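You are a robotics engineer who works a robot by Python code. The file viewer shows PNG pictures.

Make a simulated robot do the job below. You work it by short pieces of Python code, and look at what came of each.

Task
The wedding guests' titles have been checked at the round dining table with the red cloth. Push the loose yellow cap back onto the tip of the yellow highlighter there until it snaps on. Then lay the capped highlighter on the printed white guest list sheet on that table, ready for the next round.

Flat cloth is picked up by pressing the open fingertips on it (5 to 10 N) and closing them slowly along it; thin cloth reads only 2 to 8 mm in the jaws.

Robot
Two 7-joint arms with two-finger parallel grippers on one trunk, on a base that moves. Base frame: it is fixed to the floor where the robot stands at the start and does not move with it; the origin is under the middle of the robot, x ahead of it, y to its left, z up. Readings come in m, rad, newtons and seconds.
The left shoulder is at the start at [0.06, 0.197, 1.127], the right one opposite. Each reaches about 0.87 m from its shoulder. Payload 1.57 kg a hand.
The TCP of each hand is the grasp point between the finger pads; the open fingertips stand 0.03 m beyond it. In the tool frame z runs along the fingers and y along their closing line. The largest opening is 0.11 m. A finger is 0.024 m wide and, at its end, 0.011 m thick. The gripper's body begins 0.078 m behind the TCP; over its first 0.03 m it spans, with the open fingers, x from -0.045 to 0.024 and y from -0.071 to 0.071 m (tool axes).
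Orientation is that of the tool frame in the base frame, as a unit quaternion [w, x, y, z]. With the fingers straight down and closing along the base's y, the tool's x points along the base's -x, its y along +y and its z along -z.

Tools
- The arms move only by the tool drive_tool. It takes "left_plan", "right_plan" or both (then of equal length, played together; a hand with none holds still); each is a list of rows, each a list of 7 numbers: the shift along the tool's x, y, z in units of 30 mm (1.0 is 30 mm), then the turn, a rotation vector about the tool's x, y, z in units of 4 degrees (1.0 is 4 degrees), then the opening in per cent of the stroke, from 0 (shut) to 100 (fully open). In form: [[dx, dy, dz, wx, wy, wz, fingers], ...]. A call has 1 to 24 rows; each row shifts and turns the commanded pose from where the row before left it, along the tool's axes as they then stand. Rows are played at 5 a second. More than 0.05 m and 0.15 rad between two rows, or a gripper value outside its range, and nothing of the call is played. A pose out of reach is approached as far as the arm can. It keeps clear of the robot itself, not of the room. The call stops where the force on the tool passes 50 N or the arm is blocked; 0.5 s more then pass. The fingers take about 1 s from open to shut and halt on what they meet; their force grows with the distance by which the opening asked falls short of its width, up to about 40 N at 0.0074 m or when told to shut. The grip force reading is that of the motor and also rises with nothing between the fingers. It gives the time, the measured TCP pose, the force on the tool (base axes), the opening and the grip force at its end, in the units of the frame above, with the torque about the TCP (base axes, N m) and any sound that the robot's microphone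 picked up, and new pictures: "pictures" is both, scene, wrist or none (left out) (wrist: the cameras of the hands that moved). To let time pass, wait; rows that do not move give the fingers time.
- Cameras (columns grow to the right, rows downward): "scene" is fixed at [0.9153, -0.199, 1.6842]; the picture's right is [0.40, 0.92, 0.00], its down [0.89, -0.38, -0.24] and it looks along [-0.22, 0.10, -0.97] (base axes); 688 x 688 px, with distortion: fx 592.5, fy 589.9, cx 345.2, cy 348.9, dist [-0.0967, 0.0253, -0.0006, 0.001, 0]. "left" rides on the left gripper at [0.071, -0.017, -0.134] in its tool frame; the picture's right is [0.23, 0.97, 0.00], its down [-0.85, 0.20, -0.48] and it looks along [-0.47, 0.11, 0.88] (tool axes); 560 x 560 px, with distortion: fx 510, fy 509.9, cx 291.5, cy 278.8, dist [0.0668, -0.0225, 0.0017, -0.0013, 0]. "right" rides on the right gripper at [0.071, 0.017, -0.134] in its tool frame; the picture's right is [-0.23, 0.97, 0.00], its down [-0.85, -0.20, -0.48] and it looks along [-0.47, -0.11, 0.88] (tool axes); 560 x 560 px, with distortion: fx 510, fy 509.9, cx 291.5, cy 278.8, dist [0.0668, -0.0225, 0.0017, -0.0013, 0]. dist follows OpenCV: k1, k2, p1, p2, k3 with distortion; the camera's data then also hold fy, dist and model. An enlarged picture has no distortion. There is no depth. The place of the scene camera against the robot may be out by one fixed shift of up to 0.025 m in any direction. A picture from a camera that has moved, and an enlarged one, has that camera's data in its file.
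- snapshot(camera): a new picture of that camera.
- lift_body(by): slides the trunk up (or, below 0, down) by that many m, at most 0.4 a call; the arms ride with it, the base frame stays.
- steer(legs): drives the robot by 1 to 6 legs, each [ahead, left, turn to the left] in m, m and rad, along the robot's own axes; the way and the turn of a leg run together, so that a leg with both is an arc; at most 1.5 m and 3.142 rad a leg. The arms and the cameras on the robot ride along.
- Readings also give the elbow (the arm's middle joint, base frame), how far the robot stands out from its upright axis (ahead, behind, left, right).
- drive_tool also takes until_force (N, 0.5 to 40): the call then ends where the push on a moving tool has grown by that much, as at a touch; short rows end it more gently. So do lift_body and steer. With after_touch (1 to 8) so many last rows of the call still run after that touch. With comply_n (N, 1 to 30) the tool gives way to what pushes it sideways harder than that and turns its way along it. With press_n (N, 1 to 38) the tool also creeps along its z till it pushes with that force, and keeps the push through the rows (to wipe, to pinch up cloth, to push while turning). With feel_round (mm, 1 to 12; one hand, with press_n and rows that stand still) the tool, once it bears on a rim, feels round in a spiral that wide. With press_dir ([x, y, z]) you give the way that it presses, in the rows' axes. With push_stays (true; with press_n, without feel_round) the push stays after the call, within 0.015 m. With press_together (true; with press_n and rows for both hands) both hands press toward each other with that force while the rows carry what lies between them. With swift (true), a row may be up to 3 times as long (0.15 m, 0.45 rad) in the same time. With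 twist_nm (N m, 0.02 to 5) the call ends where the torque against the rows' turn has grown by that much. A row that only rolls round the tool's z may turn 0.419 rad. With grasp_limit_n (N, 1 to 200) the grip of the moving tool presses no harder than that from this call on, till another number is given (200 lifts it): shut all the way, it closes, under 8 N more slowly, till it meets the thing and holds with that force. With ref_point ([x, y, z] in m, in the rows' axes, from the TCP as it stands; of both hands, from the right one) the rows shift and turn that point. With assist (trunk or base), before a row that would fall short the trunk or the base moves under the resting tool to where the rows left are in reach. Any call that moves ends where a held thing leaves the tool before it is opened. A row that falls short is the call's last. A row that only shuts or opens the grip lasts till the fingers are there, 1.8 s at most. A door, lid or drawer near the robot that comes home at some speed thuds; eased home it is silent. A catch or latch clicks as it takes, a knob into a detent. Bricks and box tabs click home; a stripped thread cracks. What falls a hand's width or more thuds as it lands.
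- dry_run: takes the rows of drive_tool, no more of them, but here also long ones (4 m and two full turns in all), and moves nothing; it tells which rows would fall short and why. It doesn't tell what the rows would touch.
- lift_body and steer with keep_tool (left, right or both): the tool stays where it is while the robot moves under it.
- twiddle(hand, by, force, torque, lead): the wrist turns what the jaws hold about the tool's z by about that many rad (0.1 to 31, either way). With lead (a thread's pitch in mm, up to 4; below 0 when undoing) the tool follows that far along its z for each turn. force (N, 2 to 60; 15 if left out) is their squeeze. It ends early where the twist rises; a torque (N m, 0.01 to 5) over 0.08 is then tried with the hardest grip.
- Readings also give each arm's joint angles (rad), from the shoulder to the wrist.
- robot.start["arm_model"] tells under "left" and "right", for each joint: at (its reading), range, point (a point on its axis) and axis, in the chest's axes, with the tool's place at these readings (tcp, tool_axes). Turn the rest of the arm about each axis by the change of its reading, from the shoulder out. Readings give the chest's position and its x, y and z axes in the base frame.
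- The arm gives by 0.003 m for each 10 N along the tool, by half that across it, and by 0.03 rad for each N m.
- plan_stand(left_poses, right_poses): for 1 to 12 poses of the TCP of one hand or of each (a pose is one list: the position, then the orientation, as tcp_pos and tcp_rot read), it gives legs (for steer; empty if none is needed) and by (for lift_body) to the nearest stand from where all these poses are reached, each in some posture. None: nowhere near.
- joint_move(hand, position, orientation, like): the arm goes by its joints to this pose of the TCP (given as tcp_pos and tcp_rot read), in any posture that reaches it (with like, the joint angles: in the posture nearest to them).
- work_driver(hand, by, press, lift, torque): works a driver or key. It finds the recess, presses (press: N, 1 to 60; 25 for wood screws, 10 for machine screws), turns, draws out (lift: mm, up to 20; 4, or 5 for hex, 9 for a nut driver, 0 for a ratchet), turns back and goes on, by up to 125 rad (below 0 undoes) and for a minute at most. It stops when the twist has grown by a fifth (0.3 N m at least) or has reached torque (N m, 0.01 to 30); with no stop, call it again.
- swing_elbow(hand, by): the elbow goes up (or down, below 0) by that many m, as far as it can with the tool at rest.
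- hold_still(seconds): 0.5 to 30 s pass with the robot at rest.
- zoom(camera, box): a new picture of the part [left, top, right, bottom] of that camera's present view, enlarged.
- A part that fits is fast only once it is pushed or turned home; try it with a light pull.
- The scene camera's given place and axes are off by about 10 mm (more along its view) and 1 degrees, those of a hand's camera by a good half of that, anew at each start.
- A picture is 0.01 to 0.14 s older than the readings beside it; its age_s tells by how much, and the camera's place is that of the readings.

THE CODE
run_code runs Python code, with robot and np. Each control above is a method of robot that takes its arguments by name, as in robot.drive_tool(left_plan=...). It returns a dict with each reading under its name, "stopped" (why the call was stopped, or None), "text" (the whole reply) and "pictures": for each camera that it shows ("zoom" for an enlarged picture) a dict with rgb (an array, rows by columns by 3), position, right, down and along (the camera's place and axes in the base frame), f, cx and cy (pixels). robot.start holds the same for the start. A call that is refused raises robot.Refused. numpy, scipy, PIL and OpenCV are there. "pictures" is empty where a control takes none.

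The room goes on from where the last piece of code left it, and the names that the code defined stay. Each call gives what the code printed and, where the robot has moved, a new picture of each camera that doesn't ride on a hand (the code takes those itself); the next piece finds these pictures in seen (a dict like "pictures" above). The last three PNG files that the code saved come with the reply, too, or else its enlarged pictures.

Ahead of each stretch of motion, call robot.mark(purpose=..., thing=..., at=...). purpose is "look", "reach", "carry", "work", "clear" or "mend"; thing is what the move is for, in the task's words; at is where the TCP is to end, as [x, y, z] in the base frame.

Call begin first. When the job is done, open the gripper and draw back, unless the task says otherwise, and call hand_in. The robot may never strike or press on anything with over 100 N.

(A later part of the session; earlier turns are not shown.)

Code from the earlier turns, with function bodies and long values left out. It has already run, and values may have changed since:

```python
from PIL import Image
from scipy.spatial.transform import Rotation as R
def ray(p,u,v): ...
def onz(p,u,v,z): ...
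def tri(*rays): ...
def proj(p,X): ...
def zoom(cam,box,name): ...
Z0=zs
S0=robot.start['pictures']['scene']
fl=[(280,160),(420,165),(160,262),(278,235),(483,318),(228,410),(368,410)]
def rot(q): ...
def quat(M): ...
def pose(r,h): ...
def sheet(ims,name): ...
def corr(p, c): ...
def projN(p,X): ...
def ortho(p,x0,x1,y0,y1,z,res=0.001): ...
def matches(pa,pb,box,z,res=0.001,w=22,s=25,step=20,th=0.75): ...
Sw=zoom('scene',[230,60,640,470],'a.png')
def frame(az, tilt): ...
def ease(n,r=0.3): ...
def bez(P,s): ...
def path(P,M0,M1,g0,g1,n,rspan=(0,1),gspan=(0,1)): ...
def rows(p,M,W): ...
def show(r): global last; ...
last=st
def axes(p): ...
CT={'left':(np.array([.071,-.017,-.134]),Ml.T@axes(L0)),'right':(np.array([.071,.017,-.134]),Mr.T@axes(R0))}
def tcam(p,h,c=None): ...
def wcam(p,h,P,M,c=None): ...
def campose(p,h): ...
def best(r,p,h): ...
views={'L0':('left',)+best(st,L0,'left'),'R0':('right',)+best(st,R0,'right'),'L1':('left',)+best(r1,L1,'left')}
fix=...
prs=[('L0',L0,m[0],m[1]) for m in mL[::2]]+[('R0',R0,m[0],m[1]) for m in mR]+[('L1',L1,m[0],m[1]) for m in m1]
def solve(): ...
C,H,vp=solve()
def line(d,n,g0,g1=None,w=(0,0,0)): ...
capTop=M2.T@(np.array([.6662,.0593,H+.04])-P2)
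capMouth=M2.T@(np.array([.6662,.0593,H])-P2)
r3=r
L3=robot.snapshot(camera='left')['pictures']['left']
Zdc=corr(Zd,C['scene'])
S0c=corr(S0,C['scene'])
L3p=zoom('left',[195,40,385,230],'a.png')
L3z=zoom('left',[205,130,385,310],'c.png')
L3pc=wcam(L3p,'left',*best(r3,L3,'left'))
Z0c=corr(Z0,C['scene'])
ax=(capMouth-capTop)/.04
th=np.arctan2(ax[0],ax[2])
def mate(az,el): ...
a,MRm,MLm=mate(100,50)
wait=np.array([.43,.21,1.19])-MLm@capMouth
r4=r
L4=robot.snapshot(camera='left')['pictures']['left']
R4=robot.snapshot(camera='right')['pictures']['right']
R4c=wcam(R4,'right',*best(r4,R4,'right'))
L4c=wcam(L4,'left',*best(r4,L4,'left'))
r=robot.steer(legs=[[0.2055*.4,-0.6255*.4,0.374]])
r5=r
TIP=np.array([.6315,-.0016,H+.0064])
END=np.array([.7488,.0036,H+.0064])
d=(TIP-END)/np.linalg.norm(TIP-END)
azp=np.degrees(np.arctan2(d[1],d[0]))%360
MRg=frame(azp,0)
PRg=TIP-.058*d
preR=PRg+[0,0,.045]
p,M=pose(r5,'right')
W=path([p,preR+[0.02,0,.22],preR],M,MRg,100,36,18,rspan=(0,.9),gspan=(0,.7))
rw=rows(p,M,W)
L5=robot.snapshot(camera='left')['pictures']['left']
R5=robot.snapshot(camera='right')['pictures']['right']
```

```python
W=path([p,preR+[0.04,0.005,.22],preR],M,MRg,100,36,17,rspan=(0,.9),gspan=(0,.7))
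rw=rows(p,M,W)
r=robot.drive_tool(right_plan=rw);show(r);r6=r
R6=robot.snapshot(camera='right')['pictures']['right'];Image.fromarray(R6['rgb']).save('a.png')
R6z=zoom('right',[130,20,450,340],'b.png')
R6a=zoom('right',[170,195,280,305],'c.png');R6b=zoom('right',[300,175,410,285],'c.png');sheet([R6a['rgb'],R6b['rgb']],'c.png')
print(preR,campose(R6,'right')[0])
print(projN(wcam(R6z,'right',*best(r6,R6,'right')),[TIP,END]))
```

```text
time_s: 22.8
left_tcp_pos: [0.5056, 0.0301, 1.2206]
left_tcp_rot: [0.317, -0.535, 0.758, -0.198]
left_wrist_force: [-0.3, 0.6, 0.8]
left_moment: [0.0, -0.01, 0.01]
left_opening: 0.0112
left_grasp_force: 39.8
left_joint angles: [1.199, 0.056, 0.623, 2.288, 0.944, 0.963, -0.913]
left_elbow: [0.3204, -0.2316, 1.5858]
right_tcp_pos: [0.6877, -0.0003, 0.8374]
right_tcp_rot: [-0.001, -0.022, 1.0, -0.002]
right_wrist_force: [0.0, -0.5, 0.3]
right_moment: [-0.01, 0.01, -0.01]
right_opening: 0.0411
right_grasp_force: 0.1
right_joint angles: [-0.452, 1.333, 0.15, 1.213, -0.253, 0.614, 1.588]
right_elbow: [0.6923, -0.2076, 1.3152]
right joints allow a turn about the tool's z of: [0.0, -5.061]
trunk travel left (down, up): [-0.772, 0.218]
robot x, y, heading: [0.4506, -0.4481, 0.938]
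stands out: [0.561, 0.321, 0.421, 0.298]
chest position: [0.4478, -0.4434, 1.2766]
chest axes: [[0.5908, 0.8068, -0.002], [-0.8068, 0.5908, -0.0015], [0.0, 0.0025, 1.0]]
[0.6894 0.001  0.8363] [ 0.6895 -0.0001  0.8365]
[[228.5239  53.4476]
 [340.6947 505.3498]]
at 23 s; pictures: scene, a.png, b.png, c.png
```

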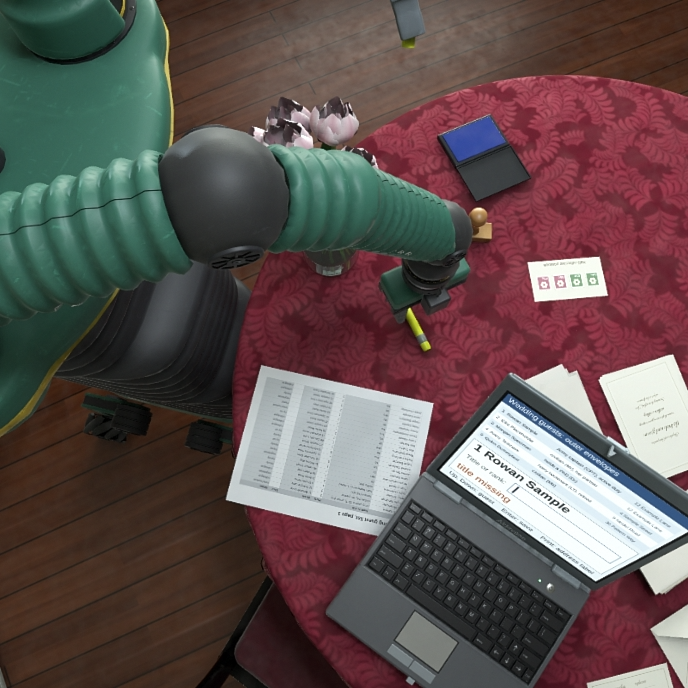

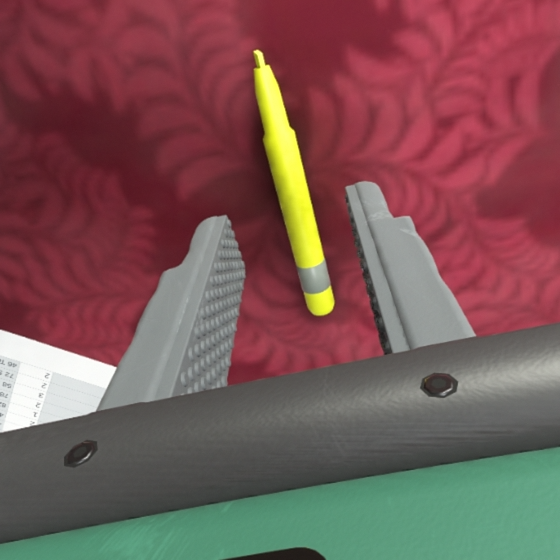

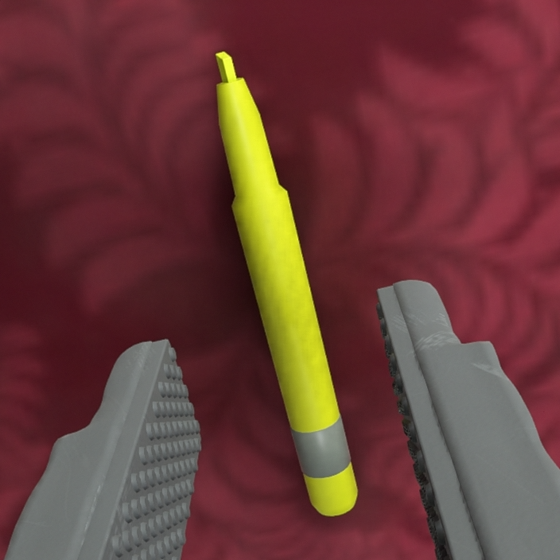

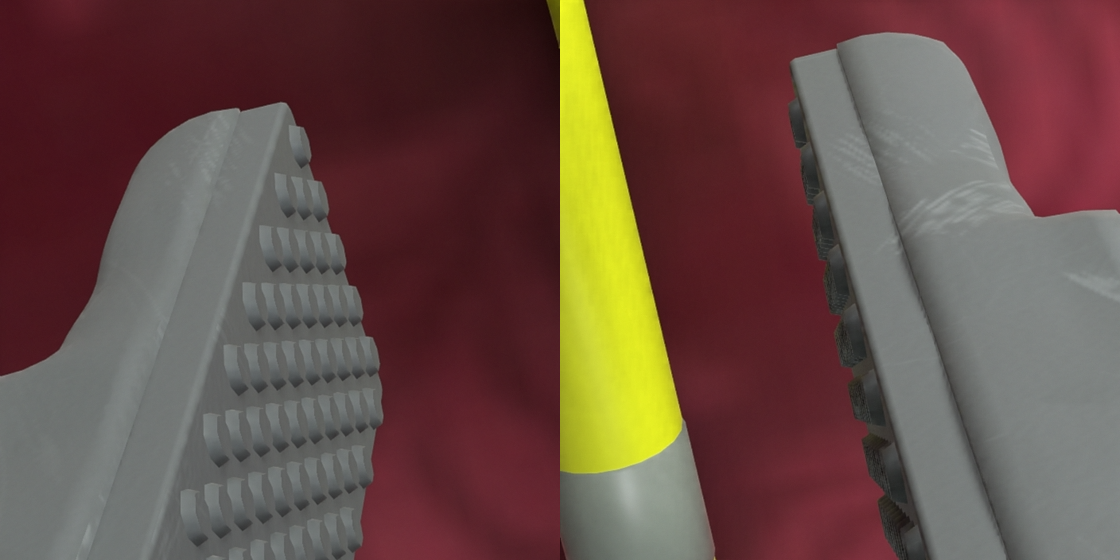

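```python
views['R6']=('right',)+best(r6,R6,'right');views['L3']=('left',)+best(r3,L3,'left');views['R4']=('right',)+best(r4,R4,'right')
fix+=[('right','R6',R6a,(287,103),1,-1,.0411),('right','R6',R6b,(230,60),1,1,.0411)]
Swc=corr(Sw,C['scene'])
for v,pic,box in (('R6',R6,(0.55,0.86,-0.2,0.2)),('L3',L3,(0.5,0.9,-0.25,0.2)),('R4',R4,(0.45,0.95,-0.35,0.15))):
    m=matches(wcam(pic,*views[v]),Swc,box,H,w=12,s=8,step=18);print(v,len(m),np.median([k[2] for k in m],0))
    prs+=[(v,pic,k[0],k[1]) for k in m]
C,H,vp=solve();print(C,H)
P6,M6=vp['R6'];c6=wcam(R6z,'right',P6,M6)
for n,uv in [('nib',(223,55)),('cone',(230,82)),('shoulder',(260,200)),('band1',(315,424)),('band2',(327,470)),('end',(334,500))]:
    X=onz(c6,*uv,H+.0063);print(n,X,M6.T@(X-P6))
print('dia',np.linalg.norm(onz(c6,290,430,H+.0063)-onz(c6,341,417,H+.0063)),'fingertip over table',P6[2]-.03-H)
```

```text
R6 29 [-0.0006  0.0003  0.    ]
L3 117 [-0.0009 -0.0018  0.    ]
R4 97 [-0.0001  0.0004  0.    ]
fix resid [-0.1 -0.1 -0.   0.  -0.5 -0.2 -0.2  2.6  1.   0.2 -1.   0.5 -0.4  3.
 -1.5  0.5  0.1  0.2 -0.  -0.2  0.1 -1.   0.1 -0.6 -0.4 -0.5  0.3  0.5
  0.4 -0.3 -0.7 -0.4  0.3  0.1  0.6  0.3 -0.1 -1.3 -0.8  1.2 -0.3 -0.5
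  0.7 -0.4 -0.3  0.3 -0.6  0.2 -0.4  0.1 -0.1 -0.4]
sd [0.0013 0.0011 0.0011 0.0011 0.0013 0.0013 0.0003 0.0003 0.0004 0.0014
 0.0016 0.0014 0.0004 0.0004 0.0005 0.002  0.0017 0.0017 0.0006 0.0001]
[0.7596 0.0009] [[-0.0001 -0.0001 -0.0003 -0.0013 -0.0001 -0.0014]
 [-0.0001  0.     -0.     -0.0003  0.0003  0.0001]
 [ 0.0007  0.0002 -0.0003  0.0006  0.0013 -0.0001]
 [-0.0001  0.0001  0.0003 -0.0005 -0.0005  0.0014]
 [-0.0005 -0.0006  0.0008  0.0008 -0.0005  0.0009]
 [ 0.0002  0.0001 -0.0001  0.0004  0.0003 -0.0007]]
{'scene': array([-0.0041, -0.0016,  0.0049,  0.0001, -0.008 , -0.0048]), 'left': array([ 0.0005,  0.0035, -0.0032,  0.0069,  0.0011,  0.0041]), 'right': array([ 0.0002,  0.002 , -0.0054, -0.0025, -0.0054,  0.0118])} 0.7595634433407751
nib [ 0.6314 -0.0025  0.7659] [0.057  0.0003 0.0714]
cone [ 0.637  -0.0022  0.7659] [0.0514 0.0003 0.0714]
shoulder [ 0.6632 -0.0011  0.7659] [0.0251 0.0002 0.0714]
band1 [0.7231 0.0011 0.7659] [-0.0348 -0.0004  0.0713]
band2 [0.7375 0.0018 0.7659] [-0.0492 -0.0004  0.0712]
end [0.7472 0.002  0.7659] [-0.0589 -0.0006  0.0712]
dia 0.013897946237027678 fingertip over table 0.047618708684675215
at 23 s; pictures: none, as the robot has not moved
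```

```python
rw=line([0,0,.046],6,36,24,w=(0,0,.007))+[[0,0,0,0,0,0,18],[0,0,0,0,0,0,12],[0,0,0,0,0,0,0],[0,0,0,0,0,0,0]]
r=robot.drive_tool(right_plan=rw);show(r);r7=r
R7=robot.snapshot(camera='right')['pictures']['right'];Image.fromarray(R7['rgb']).save('a.png')
R7z=zoom('right',[165,40,365,240],'b.png')
```

```text
time_s: 25.4
left_tcp_pos: [0.5056, 0.0302, 1.2205]
left_tcp_rot: [0.317, -0.535, 0.758, -0.198]
left_wrist_force: [-0.1, -0.1, -0.6]
left_mean force: [0.21, 0.11, -0.02]
left_moment: [-0.01, 0.01, 0.0]
left_opening: 0.0112
left_grasp_force: 40.2
left_joint angles: [1.199, 0.054, 0.623, 2.288, 0.944, 0.963, -0.913]
left_elbow: [0.3204, -0.2316, 1.5858]
right_tcp_pos: [0.6879, 0.0014, 0.7923]
right_tcp_rot: [-0.002, -0.017, 1.0, -0.002]
right_wrist_force: [1.1, 0.4, 0.7]
right_mean force: [-0.01, -0.28, 0.25]
right_moment: [0.0, -0.01, 0.02]
right_opening: 0.0108
right_grasp_force: 39.5
right_joint angles: [-0.463, 1.475, 0.141, 1.077, -0.243, 0.606, 1.581]
right_elbow: [0.6895, -0.2042, 1.2717]
right joints allow a turn about the tool's z of: [0.0, -5.061]
trunk travel left (down, up): [-0.772, 0.218]
robot x, y, heading: [0.4506, -0.4481, 0.938]
stands out: [0.562, 0.321, 0.421, 0.298]
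chest position: [0.4478, -0.4432, 1.2766]
chest axes: [[0.5908, 0.8068, -0.0021], [-0.8068, 0.5908, -0.0015], [0.0, 0.0026, 1.0]]
at 25 s; pictures: scene, a.png, b.png
```

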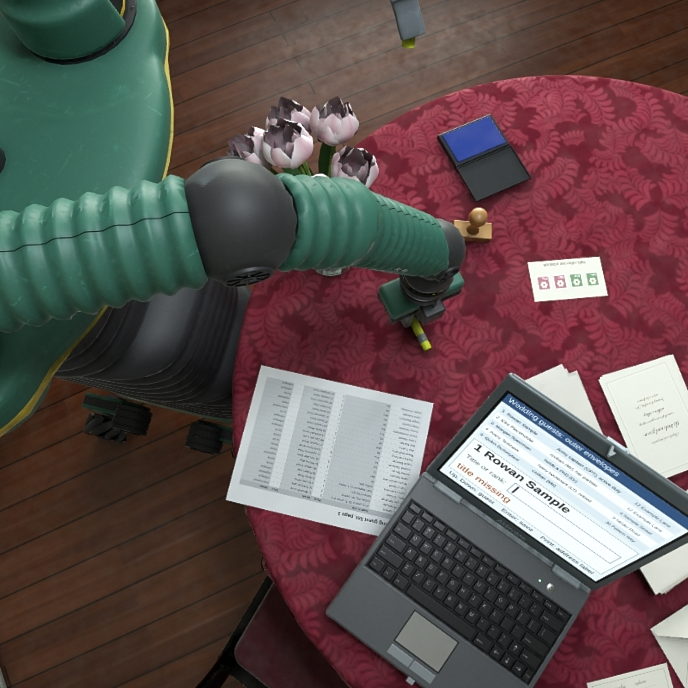

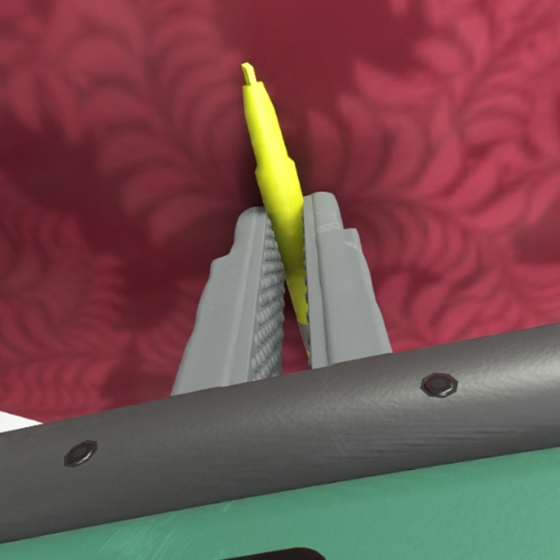

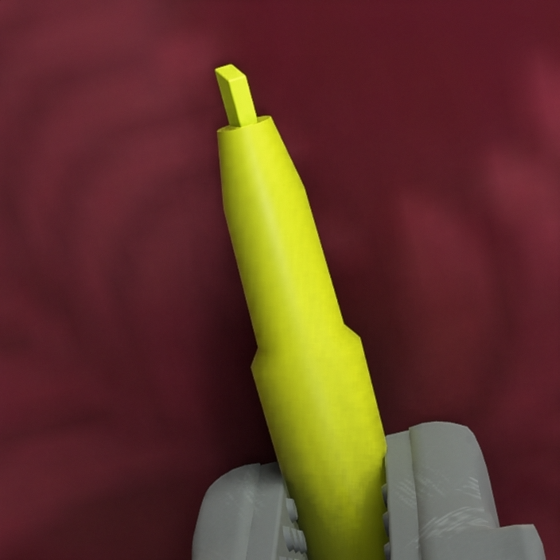

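```python
ct=tcam(R7z,'right')
for n,uv in [('nib',(230,70)),('cone',(245,124)),('shoulder',(306,352))]: print(n,onz(ct,*uv,.0254))
penTip=np.array([.0572,0,.0254])
a,MRm,MLm=mate(153.7,50);J=np.array([.70,-.04,1.12])
PRm=J-MRm@penTip;PLm=J+.009*a-MLm@capMouth
pR,MR=best(r7,R7,'right');L7=robot.snapshot(camera='left')['pictures']['left'];pL,ML=best(r7,L7,'left')
WR=path([pR,pR+[.005,0,.15],PRm-.06*a,PRm],MR,MRm,0,0,17,rspan=(.2,1));WR+=[WR[-1]]*3
WL=path([pL,PLm+.07*a,PLm],ML,MLm,0,0,12);WL=[(pL,ML,0)]*8+WL
def body(P,M,h):
    pts=[((0,0,z),r_) for z,r_ in((.02,.02),(-.02,.025),(-.06,.03),(-.15,.04),(-.19,.04),(-.243,.045))]
    pts+=[((0,y,z),.032) for y in(-.04,0,.04) for z in(-.095,-.12)]+[((-.03,0,-.1),.025),(tuple(CT[h][0]),.032)]
    return [(P+M@np.array(q),r_) for q,r_ in pts]
FL=[(onz(Zdc,*f,z),.036) for f,z in zip(fl,(1.032,1.048,1.036,1.08,1.04,1.025,1.05))]+[(np.array([.53,-.072,z]),.048) for z in(.8,.85,.9)]
LP=[(np.array([.923,-.089,.78])*(1-t)+t*np.array([.855,.026,1.002])+s*np.array([.258,.155,0]),.008) for t in np.linspace(0,1,10) for s in np.linspace(0,1,10)]
def gap(A,B): return min(np.linalg.norm(p-q)-r_-s_ for p,r_ in A for q,s_ in B)
for (p,M,_),(q,N,_) in zip(WR,WL):
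    A=body(p,M,'right');B=body(q,N,'left')
    print(p,'hands %.3f R-flowers %.3f R-laptop %.3f L-flowers %.3f tip-mouth'%(gap(A,B),gap(A+[(p+M@penTip,.005)],FL),gap(A,LP),gap(B,FL)),M.T@(q+N@capMouth-p)-penTip)
rR=rows(pR,MR,WR);rL=rows(pL,ML,WL)
print(robot.dry_run(right_plan=rR,left_plan=rL)['text'])
```

```text
nib [0.0576 0.     0.0254]
cone [0.052  0.0001 0.0254]
shoulder [0.0259 0.     0.0254]
[0.6883 0.0011 0.7951] hands 0.176 R-flowers 0.047 R-laptop 0.118 L-flowers 0.120 tip-mouth [ 0.101   0.0291 -0.4187]
[0.6889 0.0009 0.8059] hands 0.169 R-flowers 0.050 R-laptop 0.119 L-flowers 0.120 tip-mouth [ 0.1015  0.0293 -0.4079]
[ 0.6905 -0.      0.8226] hands 0.159 R-flowers 0.051 R-laptop 0.118 L-flowers 0.120 tip-mouth [ 0.103   0.0303 -0.3912]
[ 0.6934 -0.0022  0.8437] hands 0.150 R-flowers 0.038 R-laptop 0.110 L-flowers 0.120 tip-mouth [ 0.1057  0.0325 -0.3701]
[ 0.6978 -0.0057  0.8668] hands 0.151 R-flowers 0.032 R-laptop 0.099 L-flowers 0.120 tip-mouth [ 0.1232  0.0357 -0.3398]
[ 0.7034 -0.0103  0.8899] hands 0.167 R-flowers 0.038 R-laptop 0.085 L-flowers 0.120 tip-mouth [ 0.1519  0.0374 -0.2999]
[ 0.7099 -0.016   0.9125] hands 0.160 R-flowers 0.054 R-laptop 0.075 L-flowers 0.120 tip-mouth [ 0.1766  0.0375 -0.2579]
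[ 0.7172 -0.0224  0.9347] hands 0.160 R-flowers 0.076 R-laptop 0.070 L-flowers 0.120 tip-mouth [ 0.1971  0.0359 -0.214 ]
[ 0.7249 -0.0296  0.9565] hands 0.163 R-flowers 0.096 R-laptop 0.064 L-flowers 0.120 tip-mouth [ 0.2089  0.032  -0.17  ]
[ 0.733  -0.0372  0.978 ] hands 0.163 R-flowers 0.091 R-laptop 0.064 L-flowers 0.121 tip-mouth [ 0.2084  0.026  -0.1284]
[ 0.7411 -0.0451  0.9994] hands 0.161 R-flowers 0.089 R-laptop 0.071 L-flowers 0.118 tip-mouth [ 0.1978  0.0193 -0.0903]
[ 0.7487 -0.0531  1.021 ] hands 0.159 R-flowers 0.089 R-laptop 0.083 L-flowers 0.113 tip-mouth [ 0.1801  0.0128 -0.0552]
[ 0.755  -0.0605  1.0427] hands 0.159 R-flowers 0.093 R-laptop 0.099 L-flowers 0.110 tip-mouth [ 0.1568  0.0072 -0.0239]
[ 0.7581 -0.0657  1.0631] hands 0.155 R-flowers 0.100 R-laptop 0.115 L-flowers 0.109 tip-mouth [ 0.128   0.0028 -0.0007]
[ 0.7566 -0.0672  1.0797] hands 0.135 R-flowers 0.106 R-laptop 0.127 L-flowers 0.108 tip-mouth [ 0.0959 -0.      0.0106]
[ 0.7524 -0.0659  1.0895] hands 0.105 R-flowers 0.110 R-laptop 0.134 L-flowers 0.108 tip-mouth [ 0.0661 -0.0013  0.0104]
[ 0.7504 -0.0649  1.0925] hands 0.082 R-flowers 0.109 R-laptop 0.136 L-flowers 0.106 tip-mouth [ 0.0431 -0.0009  0.0052]
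[ 0.7504 -0.0649  1.0925] hands 0.064 R-flowers 0.109 R-laptop 0.136 L-flowers 0.102 tip-mouth [ 0.0256 -0.0002  0.0013]
[ 0.7504 -0.0649  1.0925] hands 0.052 R-flowers 0.109 R-laptop 0.136 L-flowers 0.096 tip-mouth [ 0.0134 -0.      0.0001]
[ 0.7504 -0.0649  1.0925] hands 0.048 R-flowers 0.109 R-laptop 0.136 L-flowers 0.093 tip-mouth [ 0.009  0.    -0.   ]
every row is in reach
at 25 s; pictures: scene
```

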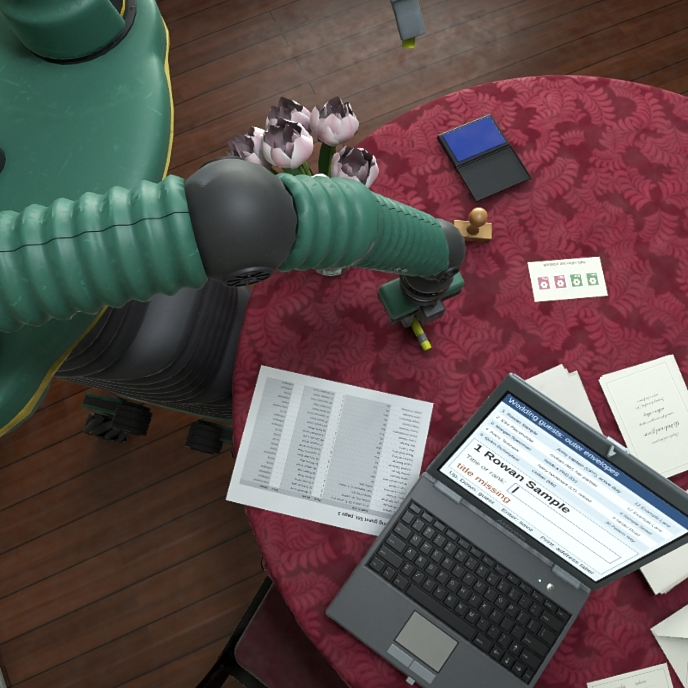

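```python
robot.mark(purpose='carry',thing='yellow highlighter and yellow cap',at=[float(v) for v in PRm])
r=robot.drive_tool(right_plan=rR,left_plan=rL);show(r);r8=r
def look(tag=''):
    global Lp,Rp,Lz,Rz,Sz
    Lp=robot.snapshot(camera='left')['pictures']['left'];Rp=robot.snapshot(camera='right')['pictures']['right']
    sheet([Lp['rgb'],Rp['rgb']],'a.png')
    Lz=zoom('left',[220,90,380,250],'b.png');Rz=zoom('right',[160,0,360,200],'b.png');sheet([Lz['rgb'],Rz['rgb']],'b.png')
    u=projN(corr(S0,C['scene']),J)[0].astype(int)
    Sz=zoom('scene',[int(u[0]-60),int(u[1]-55),int(u[0]+60),int(u[1]+65)],'c.png')
    pR,MR=best(last,Rp,'right');pL,ML=best(last,Lp,'left')
    print('mouth in right tool',MR.T@(pL+ML@capMouth-pR),'cap axis',MR.T@ML@(-ax))
look()
```

```text
time_s: 30.6
left_tcp_pos: [0.6699, -0.0346, 1.1583]
left_tcp_rot: [0.316, -0.537, 0.756, -0.2]
left_wrist_force: [0.1, 0.1, 0.6]
left_moment: [0.02, 0.0, 0.01]
left_opening: 0.0112
left_grasp_force: 40.1
left_joint angles: [0.85, 0.309, 0.929, 2.368, 1.388, 0.332, -1.002]
left_elbow: [0.328, -0.1632, 1.5668]
right_tcp_pos: [0.7512, -0.0656, 1.093]
right_tcp_rot: [-0.411, 0.205, 0.883, 0.095]
right_wrist_force: [-1.1, -0.7, -0.4]
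right_moment: [0.01, 0.04, 0.02]
right_opening: 0.0108
right_grasp_force: 39.8
right_joint angles: [0.611, 0.976, 0.84, 1.73, 0.26, 0.827, 1.21]
right_elbow: [0.888, -0.4018, 1.4338]
left joints allow a turn about the tool's z of: [4.538, -4.014]
right joints allow a turn about the tool's z of: [2.269, -5.236]
trunk travel left (down, up): [-0.772, 0.218]
robot x, y, heading: [0.4506, -0.4481, 0.938]
stands out: [0.569, 0.321, 0.323, 0.407]
chest position: [0.4507, -0.4443, 1.2758]
chest axes: [[0.5908, 0.8068, -0.0023], [-0.8068, 0.5908, 0.0002], [0.0015, 0.0018, 1.0]]
mouth in right tool [ 0.0648 -0.0006  0.0245] cap axis [ 1.      0.0033 -0.0045]
at 31 s; pictures: scene, a.png, b.png, c.png
```

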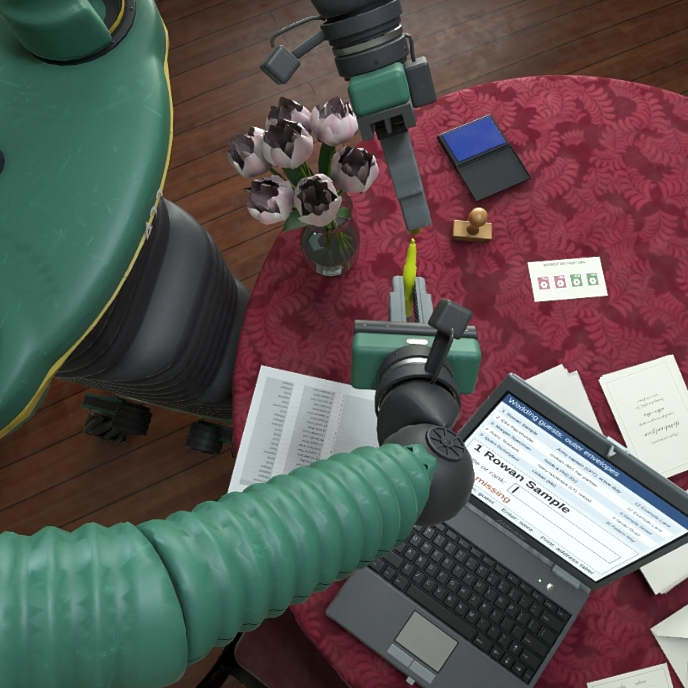

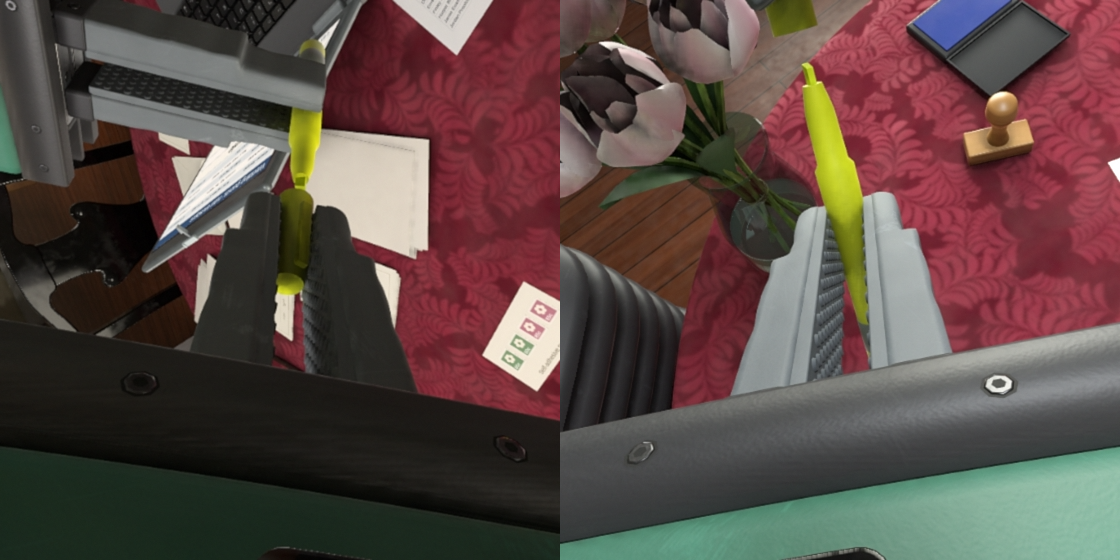

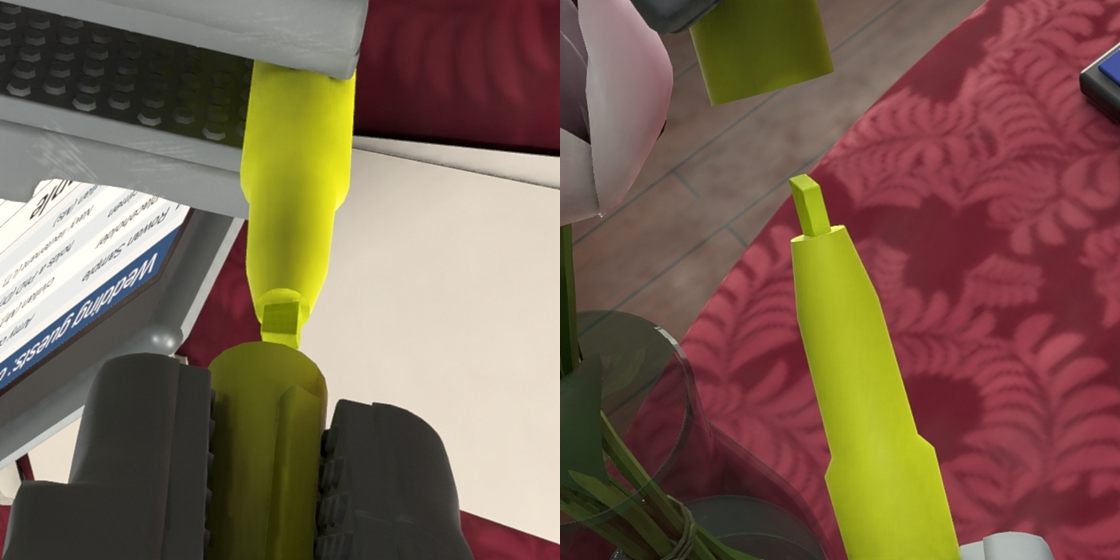

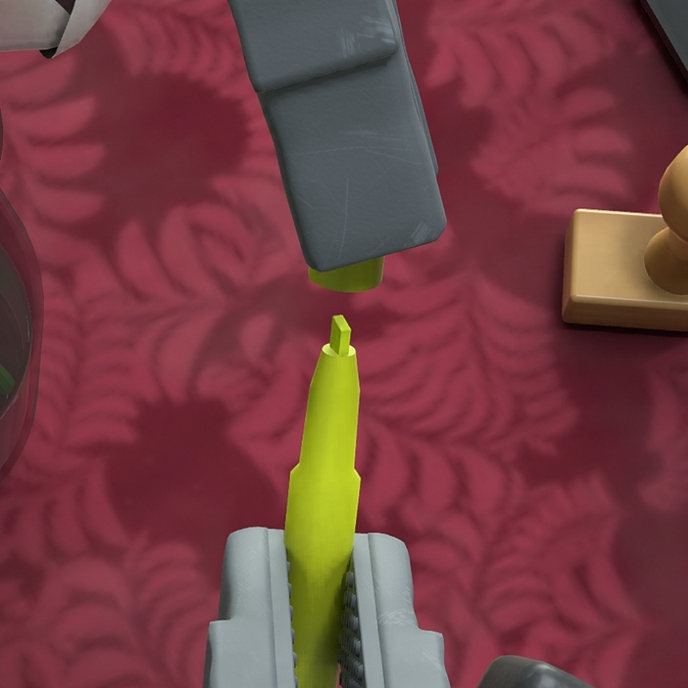

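```python
cr=tcam(Rz,'right');cl=tcam(Lz,'left')
print('R: mouth',onz(cr,212,88.5,.025),'cap upper',onz(cr,194,12,.025),'cone',onz(cr,258,233.5,.025),'shoulder',onz(cr,320,462,.025))
print('cap dia',np.linalg.norm(onz(cr,151,106,.025)-onz(cr,273,71,.025)),'neck',np.linalg.norm(onz(cr,239,322,.025)-onz(cr,319,300,.025)),np.linalg.norm(onz(cr,271,458,.025)-onz(cr,358,435,.025)),'body',np.linalg.norm(onz(cr,265,478,.025)-onz(cr,375,447,.025)))
eL=np.array([np.cos(th),0,-np.sin(th)])
def inL(c,u,v):
    o,d=ray(c,u,v);X=o+d*((capMouth-o)@eL)/(d@eL);return np.array([(X-capMouth)@ax,X[1]])
print('L (along, y): mouth',inL(cl,268,388),'cone',inL(cl,282,308),'shoulder',inL(cl,296,188),'body',inL(cl,303,95),'rear',inL(tcam(Lp,'left'),312,52))
c3=tcam(L3z,'left');print('cap top',inL(c3,262,478),'mouth',inL(c3,284,222))
Lq=zoom('left',[255,150,345,240],'a.png')
Image.fromarray(np.clip((Lq['rgb']/255.)**.6*255,0,255).astype(np.uint8)).save('a.png')
```

```text
R: mouth [ 0.0669 -0.0006  0.025 ] cap upper [ 0.074  -0.0004  0.025 ] cone [0.0521 0.0001 0.025 ] shoulder [0.0261 0.0001 0.025 ]
cap dia 0.013235481122016644 neck 0.00927437921252034 0.010523768773626081 body 0.013442465580734279
L (along, y): mouth [0.0004 0.0003] cone [0.0145 0.0009] shoulder [0.0381 0.0011] body [0.059  0.0007] rear [0.1226 0.0001]
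cap top [-0.0401  0.0007] mouth [0.0003 0.0002]
at 31 s; pictures: a.png
```

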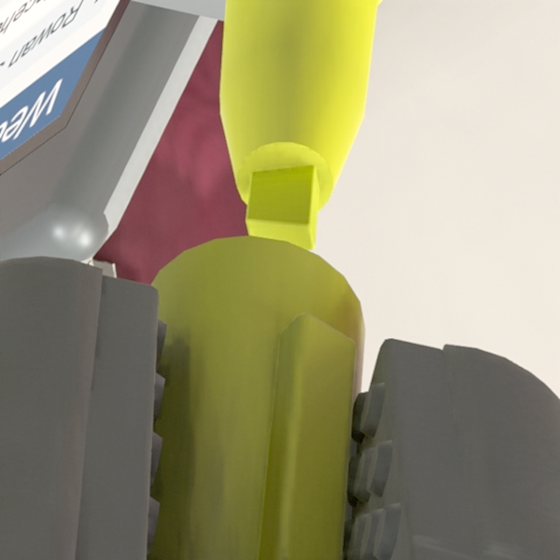

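```python
robot.mark(purpose='work',thing='yellow cap onto the highlighter tip',at=[float(v) for v in PLm-.041*a])
lat=-.0006*eL+np.array([0,.0006,0])
steps=[.003,.005,.005,.005,.005,.004,.003,.002,.002,.0015,.0015,.001,.001,.001,.001]
rw=[[float(v) for v in np.r_[(ax*s+(lat/3 if i<3 else 0))/.03,0,0,0,0]] for i,s in enumerate(steps)]
r=robot.drive_tool(left_plan=rw,until_force=4);show(r);r9=r
look()
```

```text
time_s: 33.9
left_tcp_pos: [0.6921, -0.0429, 1.1281]
left_tcp_rot: [0.316, -0.537, 0.756, -0.2]
left_wrist_force: [-1.9, 0.6, 0.9]
left_moment: [0.01, 0.02, 0.02]
left_opening: 0.0112
left_grasp_force: 39.7
left_joint angles: [0.737, 0.454, 0.908, 2.361, 1.808, 0.209, -1.44]
left_elbow: [0.3384, -0.1261, 1.549]
right_tcp_pos: [0.7517, -0.0653, 1.0927]
right_tcp_rot: [-0.411, 0.205, 0.883, 0.094]
right_wrist_force: [1.6, 0.2, -1.2]
right_moment: [0.01, -0.03, -0.02]
right_opening: 0.0108
right_grasp_force: 39.8
right_joint angles: [0.611, 0.976, 0.838, 1.728, 0.26, 0.827, 1.21]
right_elbow: [0.8903, -0.399, 1.4313]
left joints allow a turn about the tool's z of: [1.571, -5.585]
trunk travel left (down, up): [-0.772, 0.218]
robot x, y, heading: [0.4506, -0.4481, 0.938]
stands out: [0.57, 0.321, 0.345, 0.407]
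chest position: [0.4507, -0.4443, 1.2758]
chest axes: [[0.5908, 0.8068, -0.0023], [-0.8068, 0.5909, 0.0002], [0.0015, 0.0018, 1.0]]
stopped in row 14 (left hand): the force on the tool changed by as much as was asked; the commanded pose now lies on the row's line, as far along as the tool got
mouth in right tool [0.0277 0.0007 0.0251] cap axis [ 1.      0.003  -0.0051]
at 34 s; pictures: scene, a.png, b.png, c.png
```

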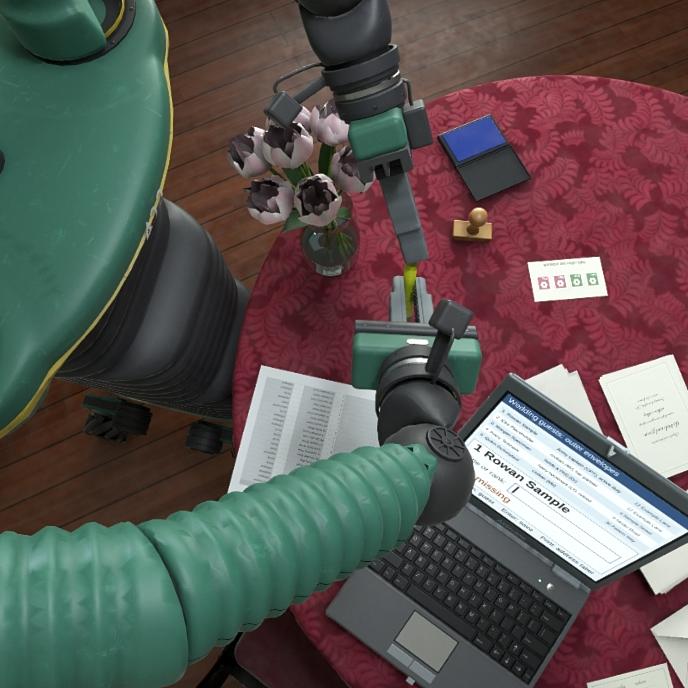

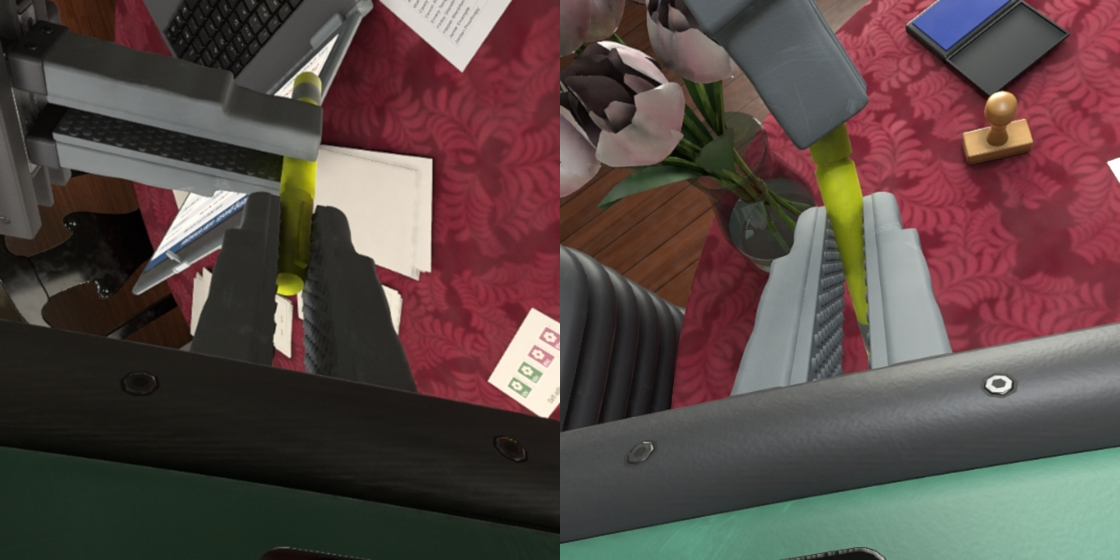

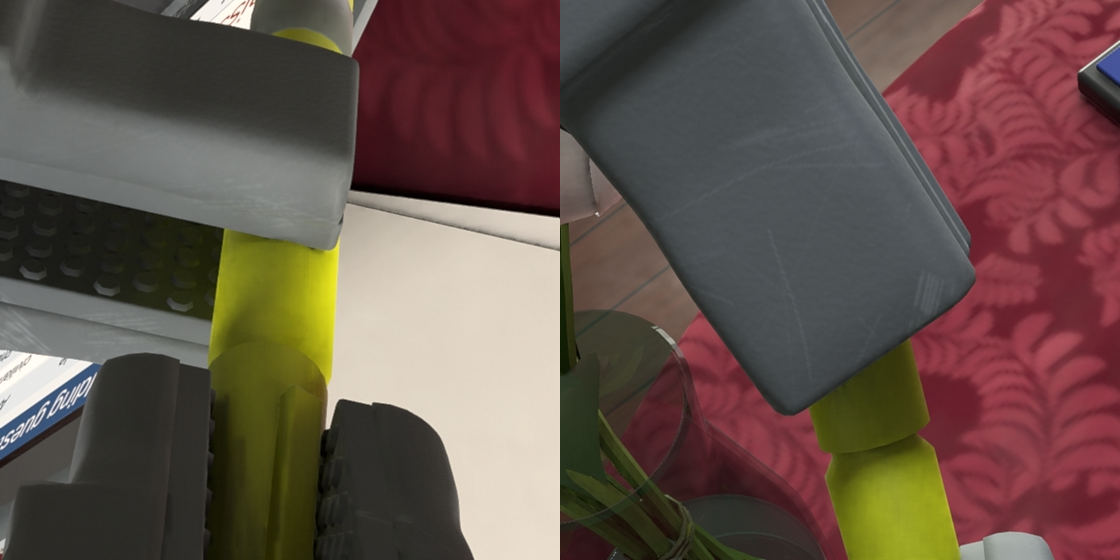

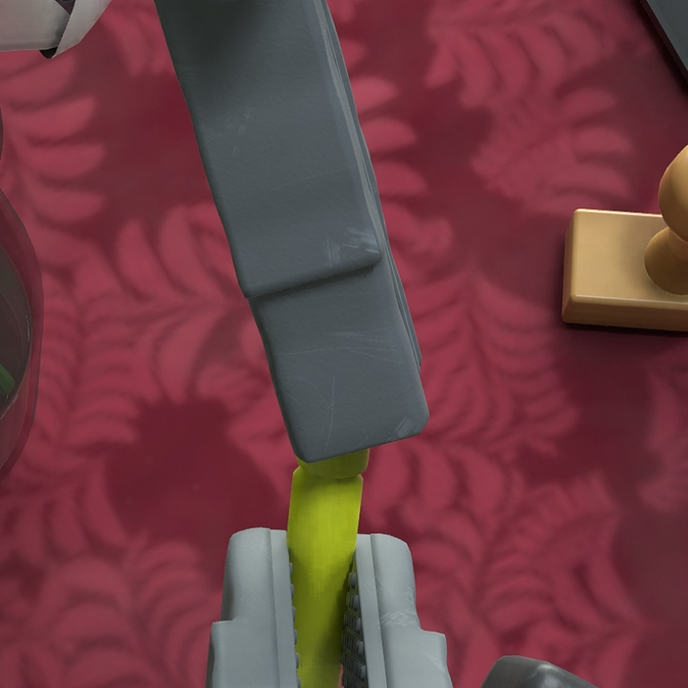

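```python
Rz9=Rz
r=robot.drive_tool(left_plan=[[0,0,0,0,0,0,0]]*7,press_n=20,press_dir=[float(v) for v in ax]);show(r);r10=r
look()
Rq=zoom('right',[230,115,325,210],'c.png')
```

```text
time_s: 35.5
left_tcp_pos: [0.6976, -0.0462, 1.1226]
left_tcp_rot: [0.32, -0.538, 0.754, -0.199]
left_wrist_force: [-10.7, 4.4, 13.6]
left_mean force: [-7.11, 2.64, 9.21]
left_moment: [-0.02, -0.19, -0.01]
left_opening: 0.0112
left_grasp_force: 39.8
left_joint angles: [0.651, 0.45, 0.824, 2.365, 1.941, 0.244, -1.559]
left_elbow: [0.3449, -0.1242, 1.5469]
right_tcp_pos: [0.7552, -0.0682, 1.0879]
right_tcp_rot: [-0.403, 0.208, 0.886, 0.094]
right_wrist_force: [9.8, -3.4, -13.6]
right_mean force: [7.52, -2.53, -9.58]
right_moment: [-0.12, -0.32, 0.0]
right_opening: 0.0108
right_grasp_force: 40.0
right_joint angles: [0.607, 0.974, 0.827, 1.728, 0.25, 0.822, 1.211]
right_elbow: [0.8903, -0.399, 1.4313]
left joints allow a turn about the tool's z of: [1.571, -5.585]
trunk travel left (down, up): [-0.772, 0.218]
robot x, y, heading: [0.4506, -0.4481, 0.938]
stands out: [0.57, 0.321, 0.334, 0.407]
chest position: [0.4509, -0.4443, 1.2758]
chest axes: [[0.5908, 0.8068, -0.0024], [-0.8068, 0.5908, 0.0003], [0.0016, 0.0018, 1.0]]
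heard: snap
mouth in right tool [ 0.0269 -0.0001  0.0243] cap axis [ 0.9999 -0.0043 -0.0164]
at 36 s; pictures: scene, a.png, b.png, c.png
```

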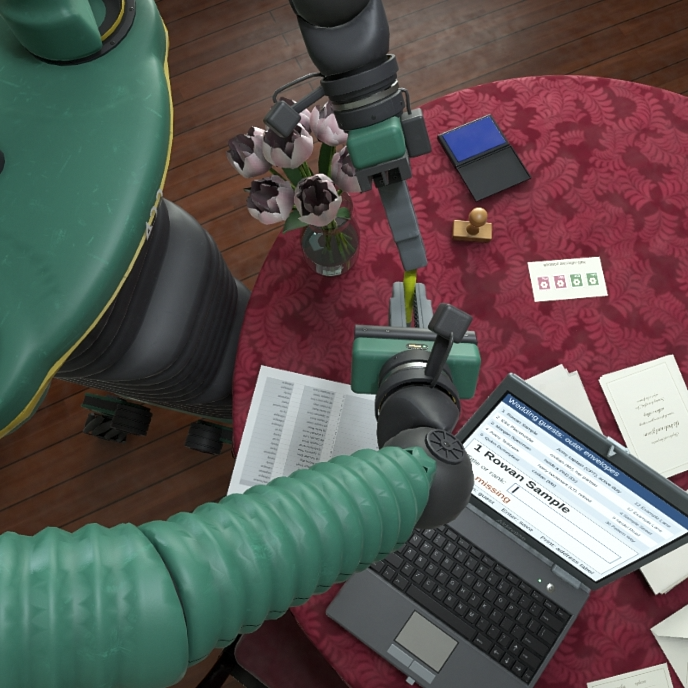

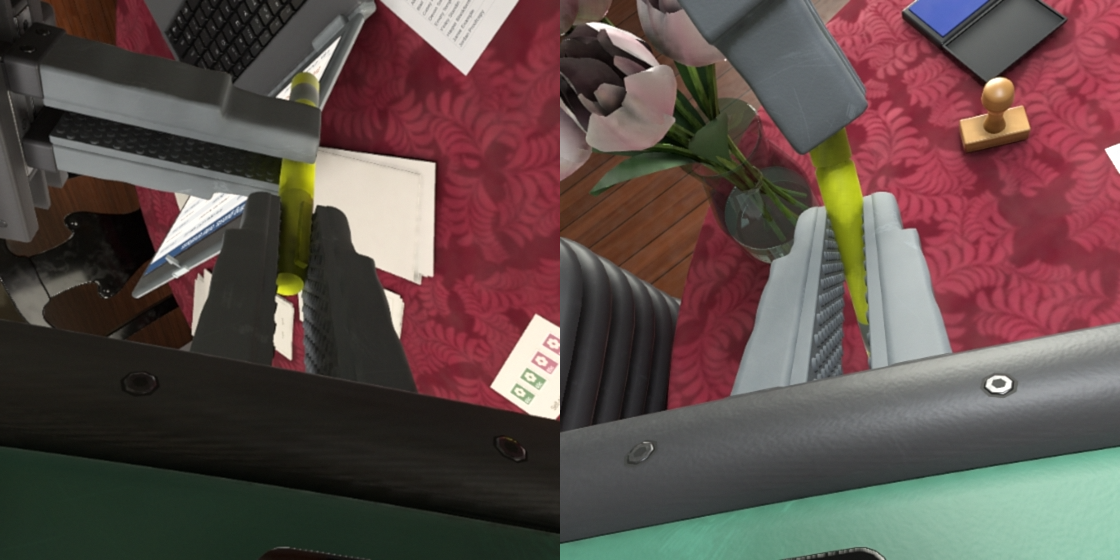

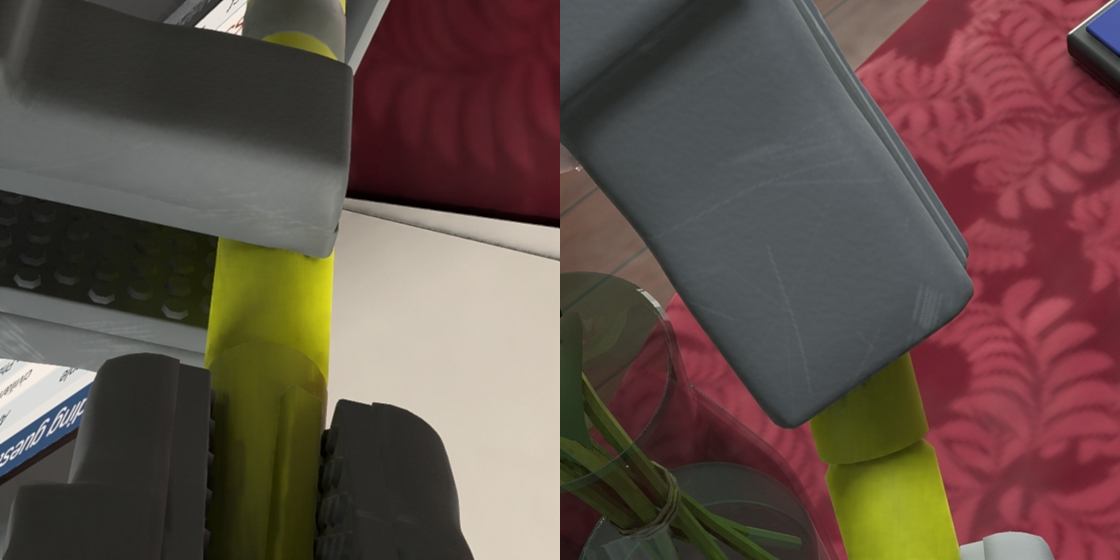

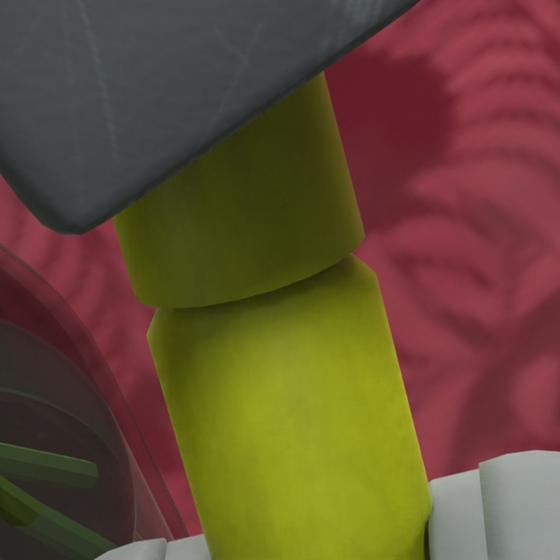

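```python
r=robot.hold_still(seconds=0.5);last=r
def brief(r):
    print({k:r[k] for k in r if any(s in k for s in('tcp_pos','force','opening','heard','stopped','moment'))})
    for h in('left','right'):
        print(h,'axial',np.array(r.get(h+'_mean force',r[h+'_wrist_force']))@a)
    print([l for l in r['text'].split('\n') if 'heard' in l or 'stopped' in l])
brief(r)
```

```text
{'stopped': None, 'left_tcp_pos': [0.6976, -0.0462, 1.1226], 'left_wrist_force': [-10.0, 2.8, 14.6], 'left_mean force': [-9.98, 3.7, 13.81], 'left_moment': [-0.04, -0.15, 0.0], 'left_opening': 0.0112, 'left_grasp_force': 40.2, 'right_tcp_pos': [0.7551, -0.0682, 1.088], 'right_wrist_force': [10.1, -1.9, -13.7], 'right_mean force': [9.67, -4.12, -13.76], 'right_moment': [-0.14, -0.29, 0.02], 'right_opening': 0.0108, 'right_grasp_force': 39.7}
left axial 17.383814934287052
right axial -17.286491379625055
[]
at 36 s; pictures: scene
```

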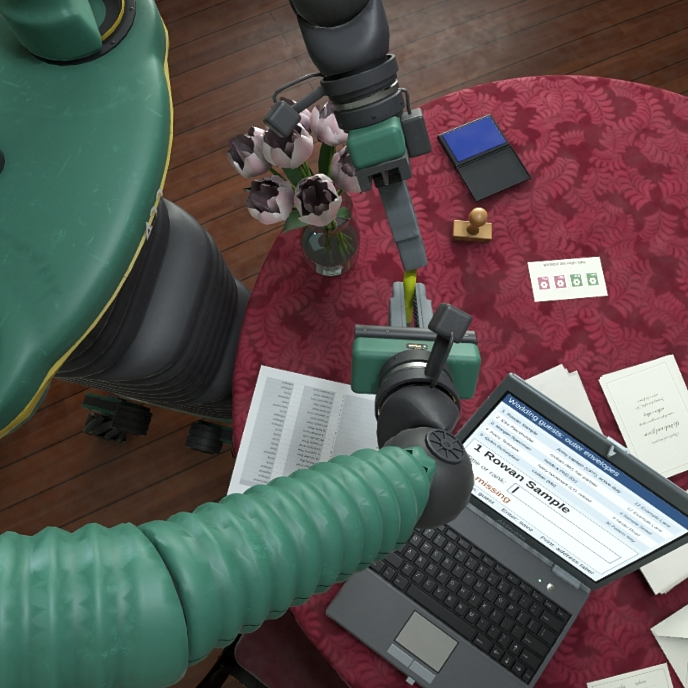

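```python
robot.mark(purpose='work',thing='yellow cap (light check pull)',at=[0.692,-0.044,1.129])
r=robot.drive_tool(left_plan=[[0,0,0,0,0,0,0]]*9,press_n=3,press_dir=[float(-v) for v in ax]);last=r;brief(r);r11=r
look()
Rq2=zoom('right',[230,115,325,210],'c.png');sheet([Rq['rgb'],Rq2['rgb']],'c.png')
```

```text
{'stopped': None, 'left_tcp_pos': [0.692, -0.0425, 1.1294], 'left_wrist_force': [0.8, -1.2, -3.6], 'left_mean force': [-0.92, -0.34, -1.66], 'left_moment': [-0.02, 0.04, -0.05], 'left_opening': 0.0112, 'left_grasp_force': 40.0, 'right_tcp_pos': [0.7508, -0.0651, 1.0942], 'right_wrist_force': [-1.2, 2.5, 3.5], 'right_mean force': [0.63, 0.39, 1.67], 'right_moment': [0.04, 0.13, -0.08], 'right_opening': 0.0108, 'right_grasp_force': 39.9}
left axial -0.8383156638192075
right axial 1.0273287490476906
[]
mouth in right tool [0.0268 0.0003 0.0256] cap axis [1.     0.0024 0.001 ]
at 38 s; pictures: scene, a.png, b.png, c.png
```

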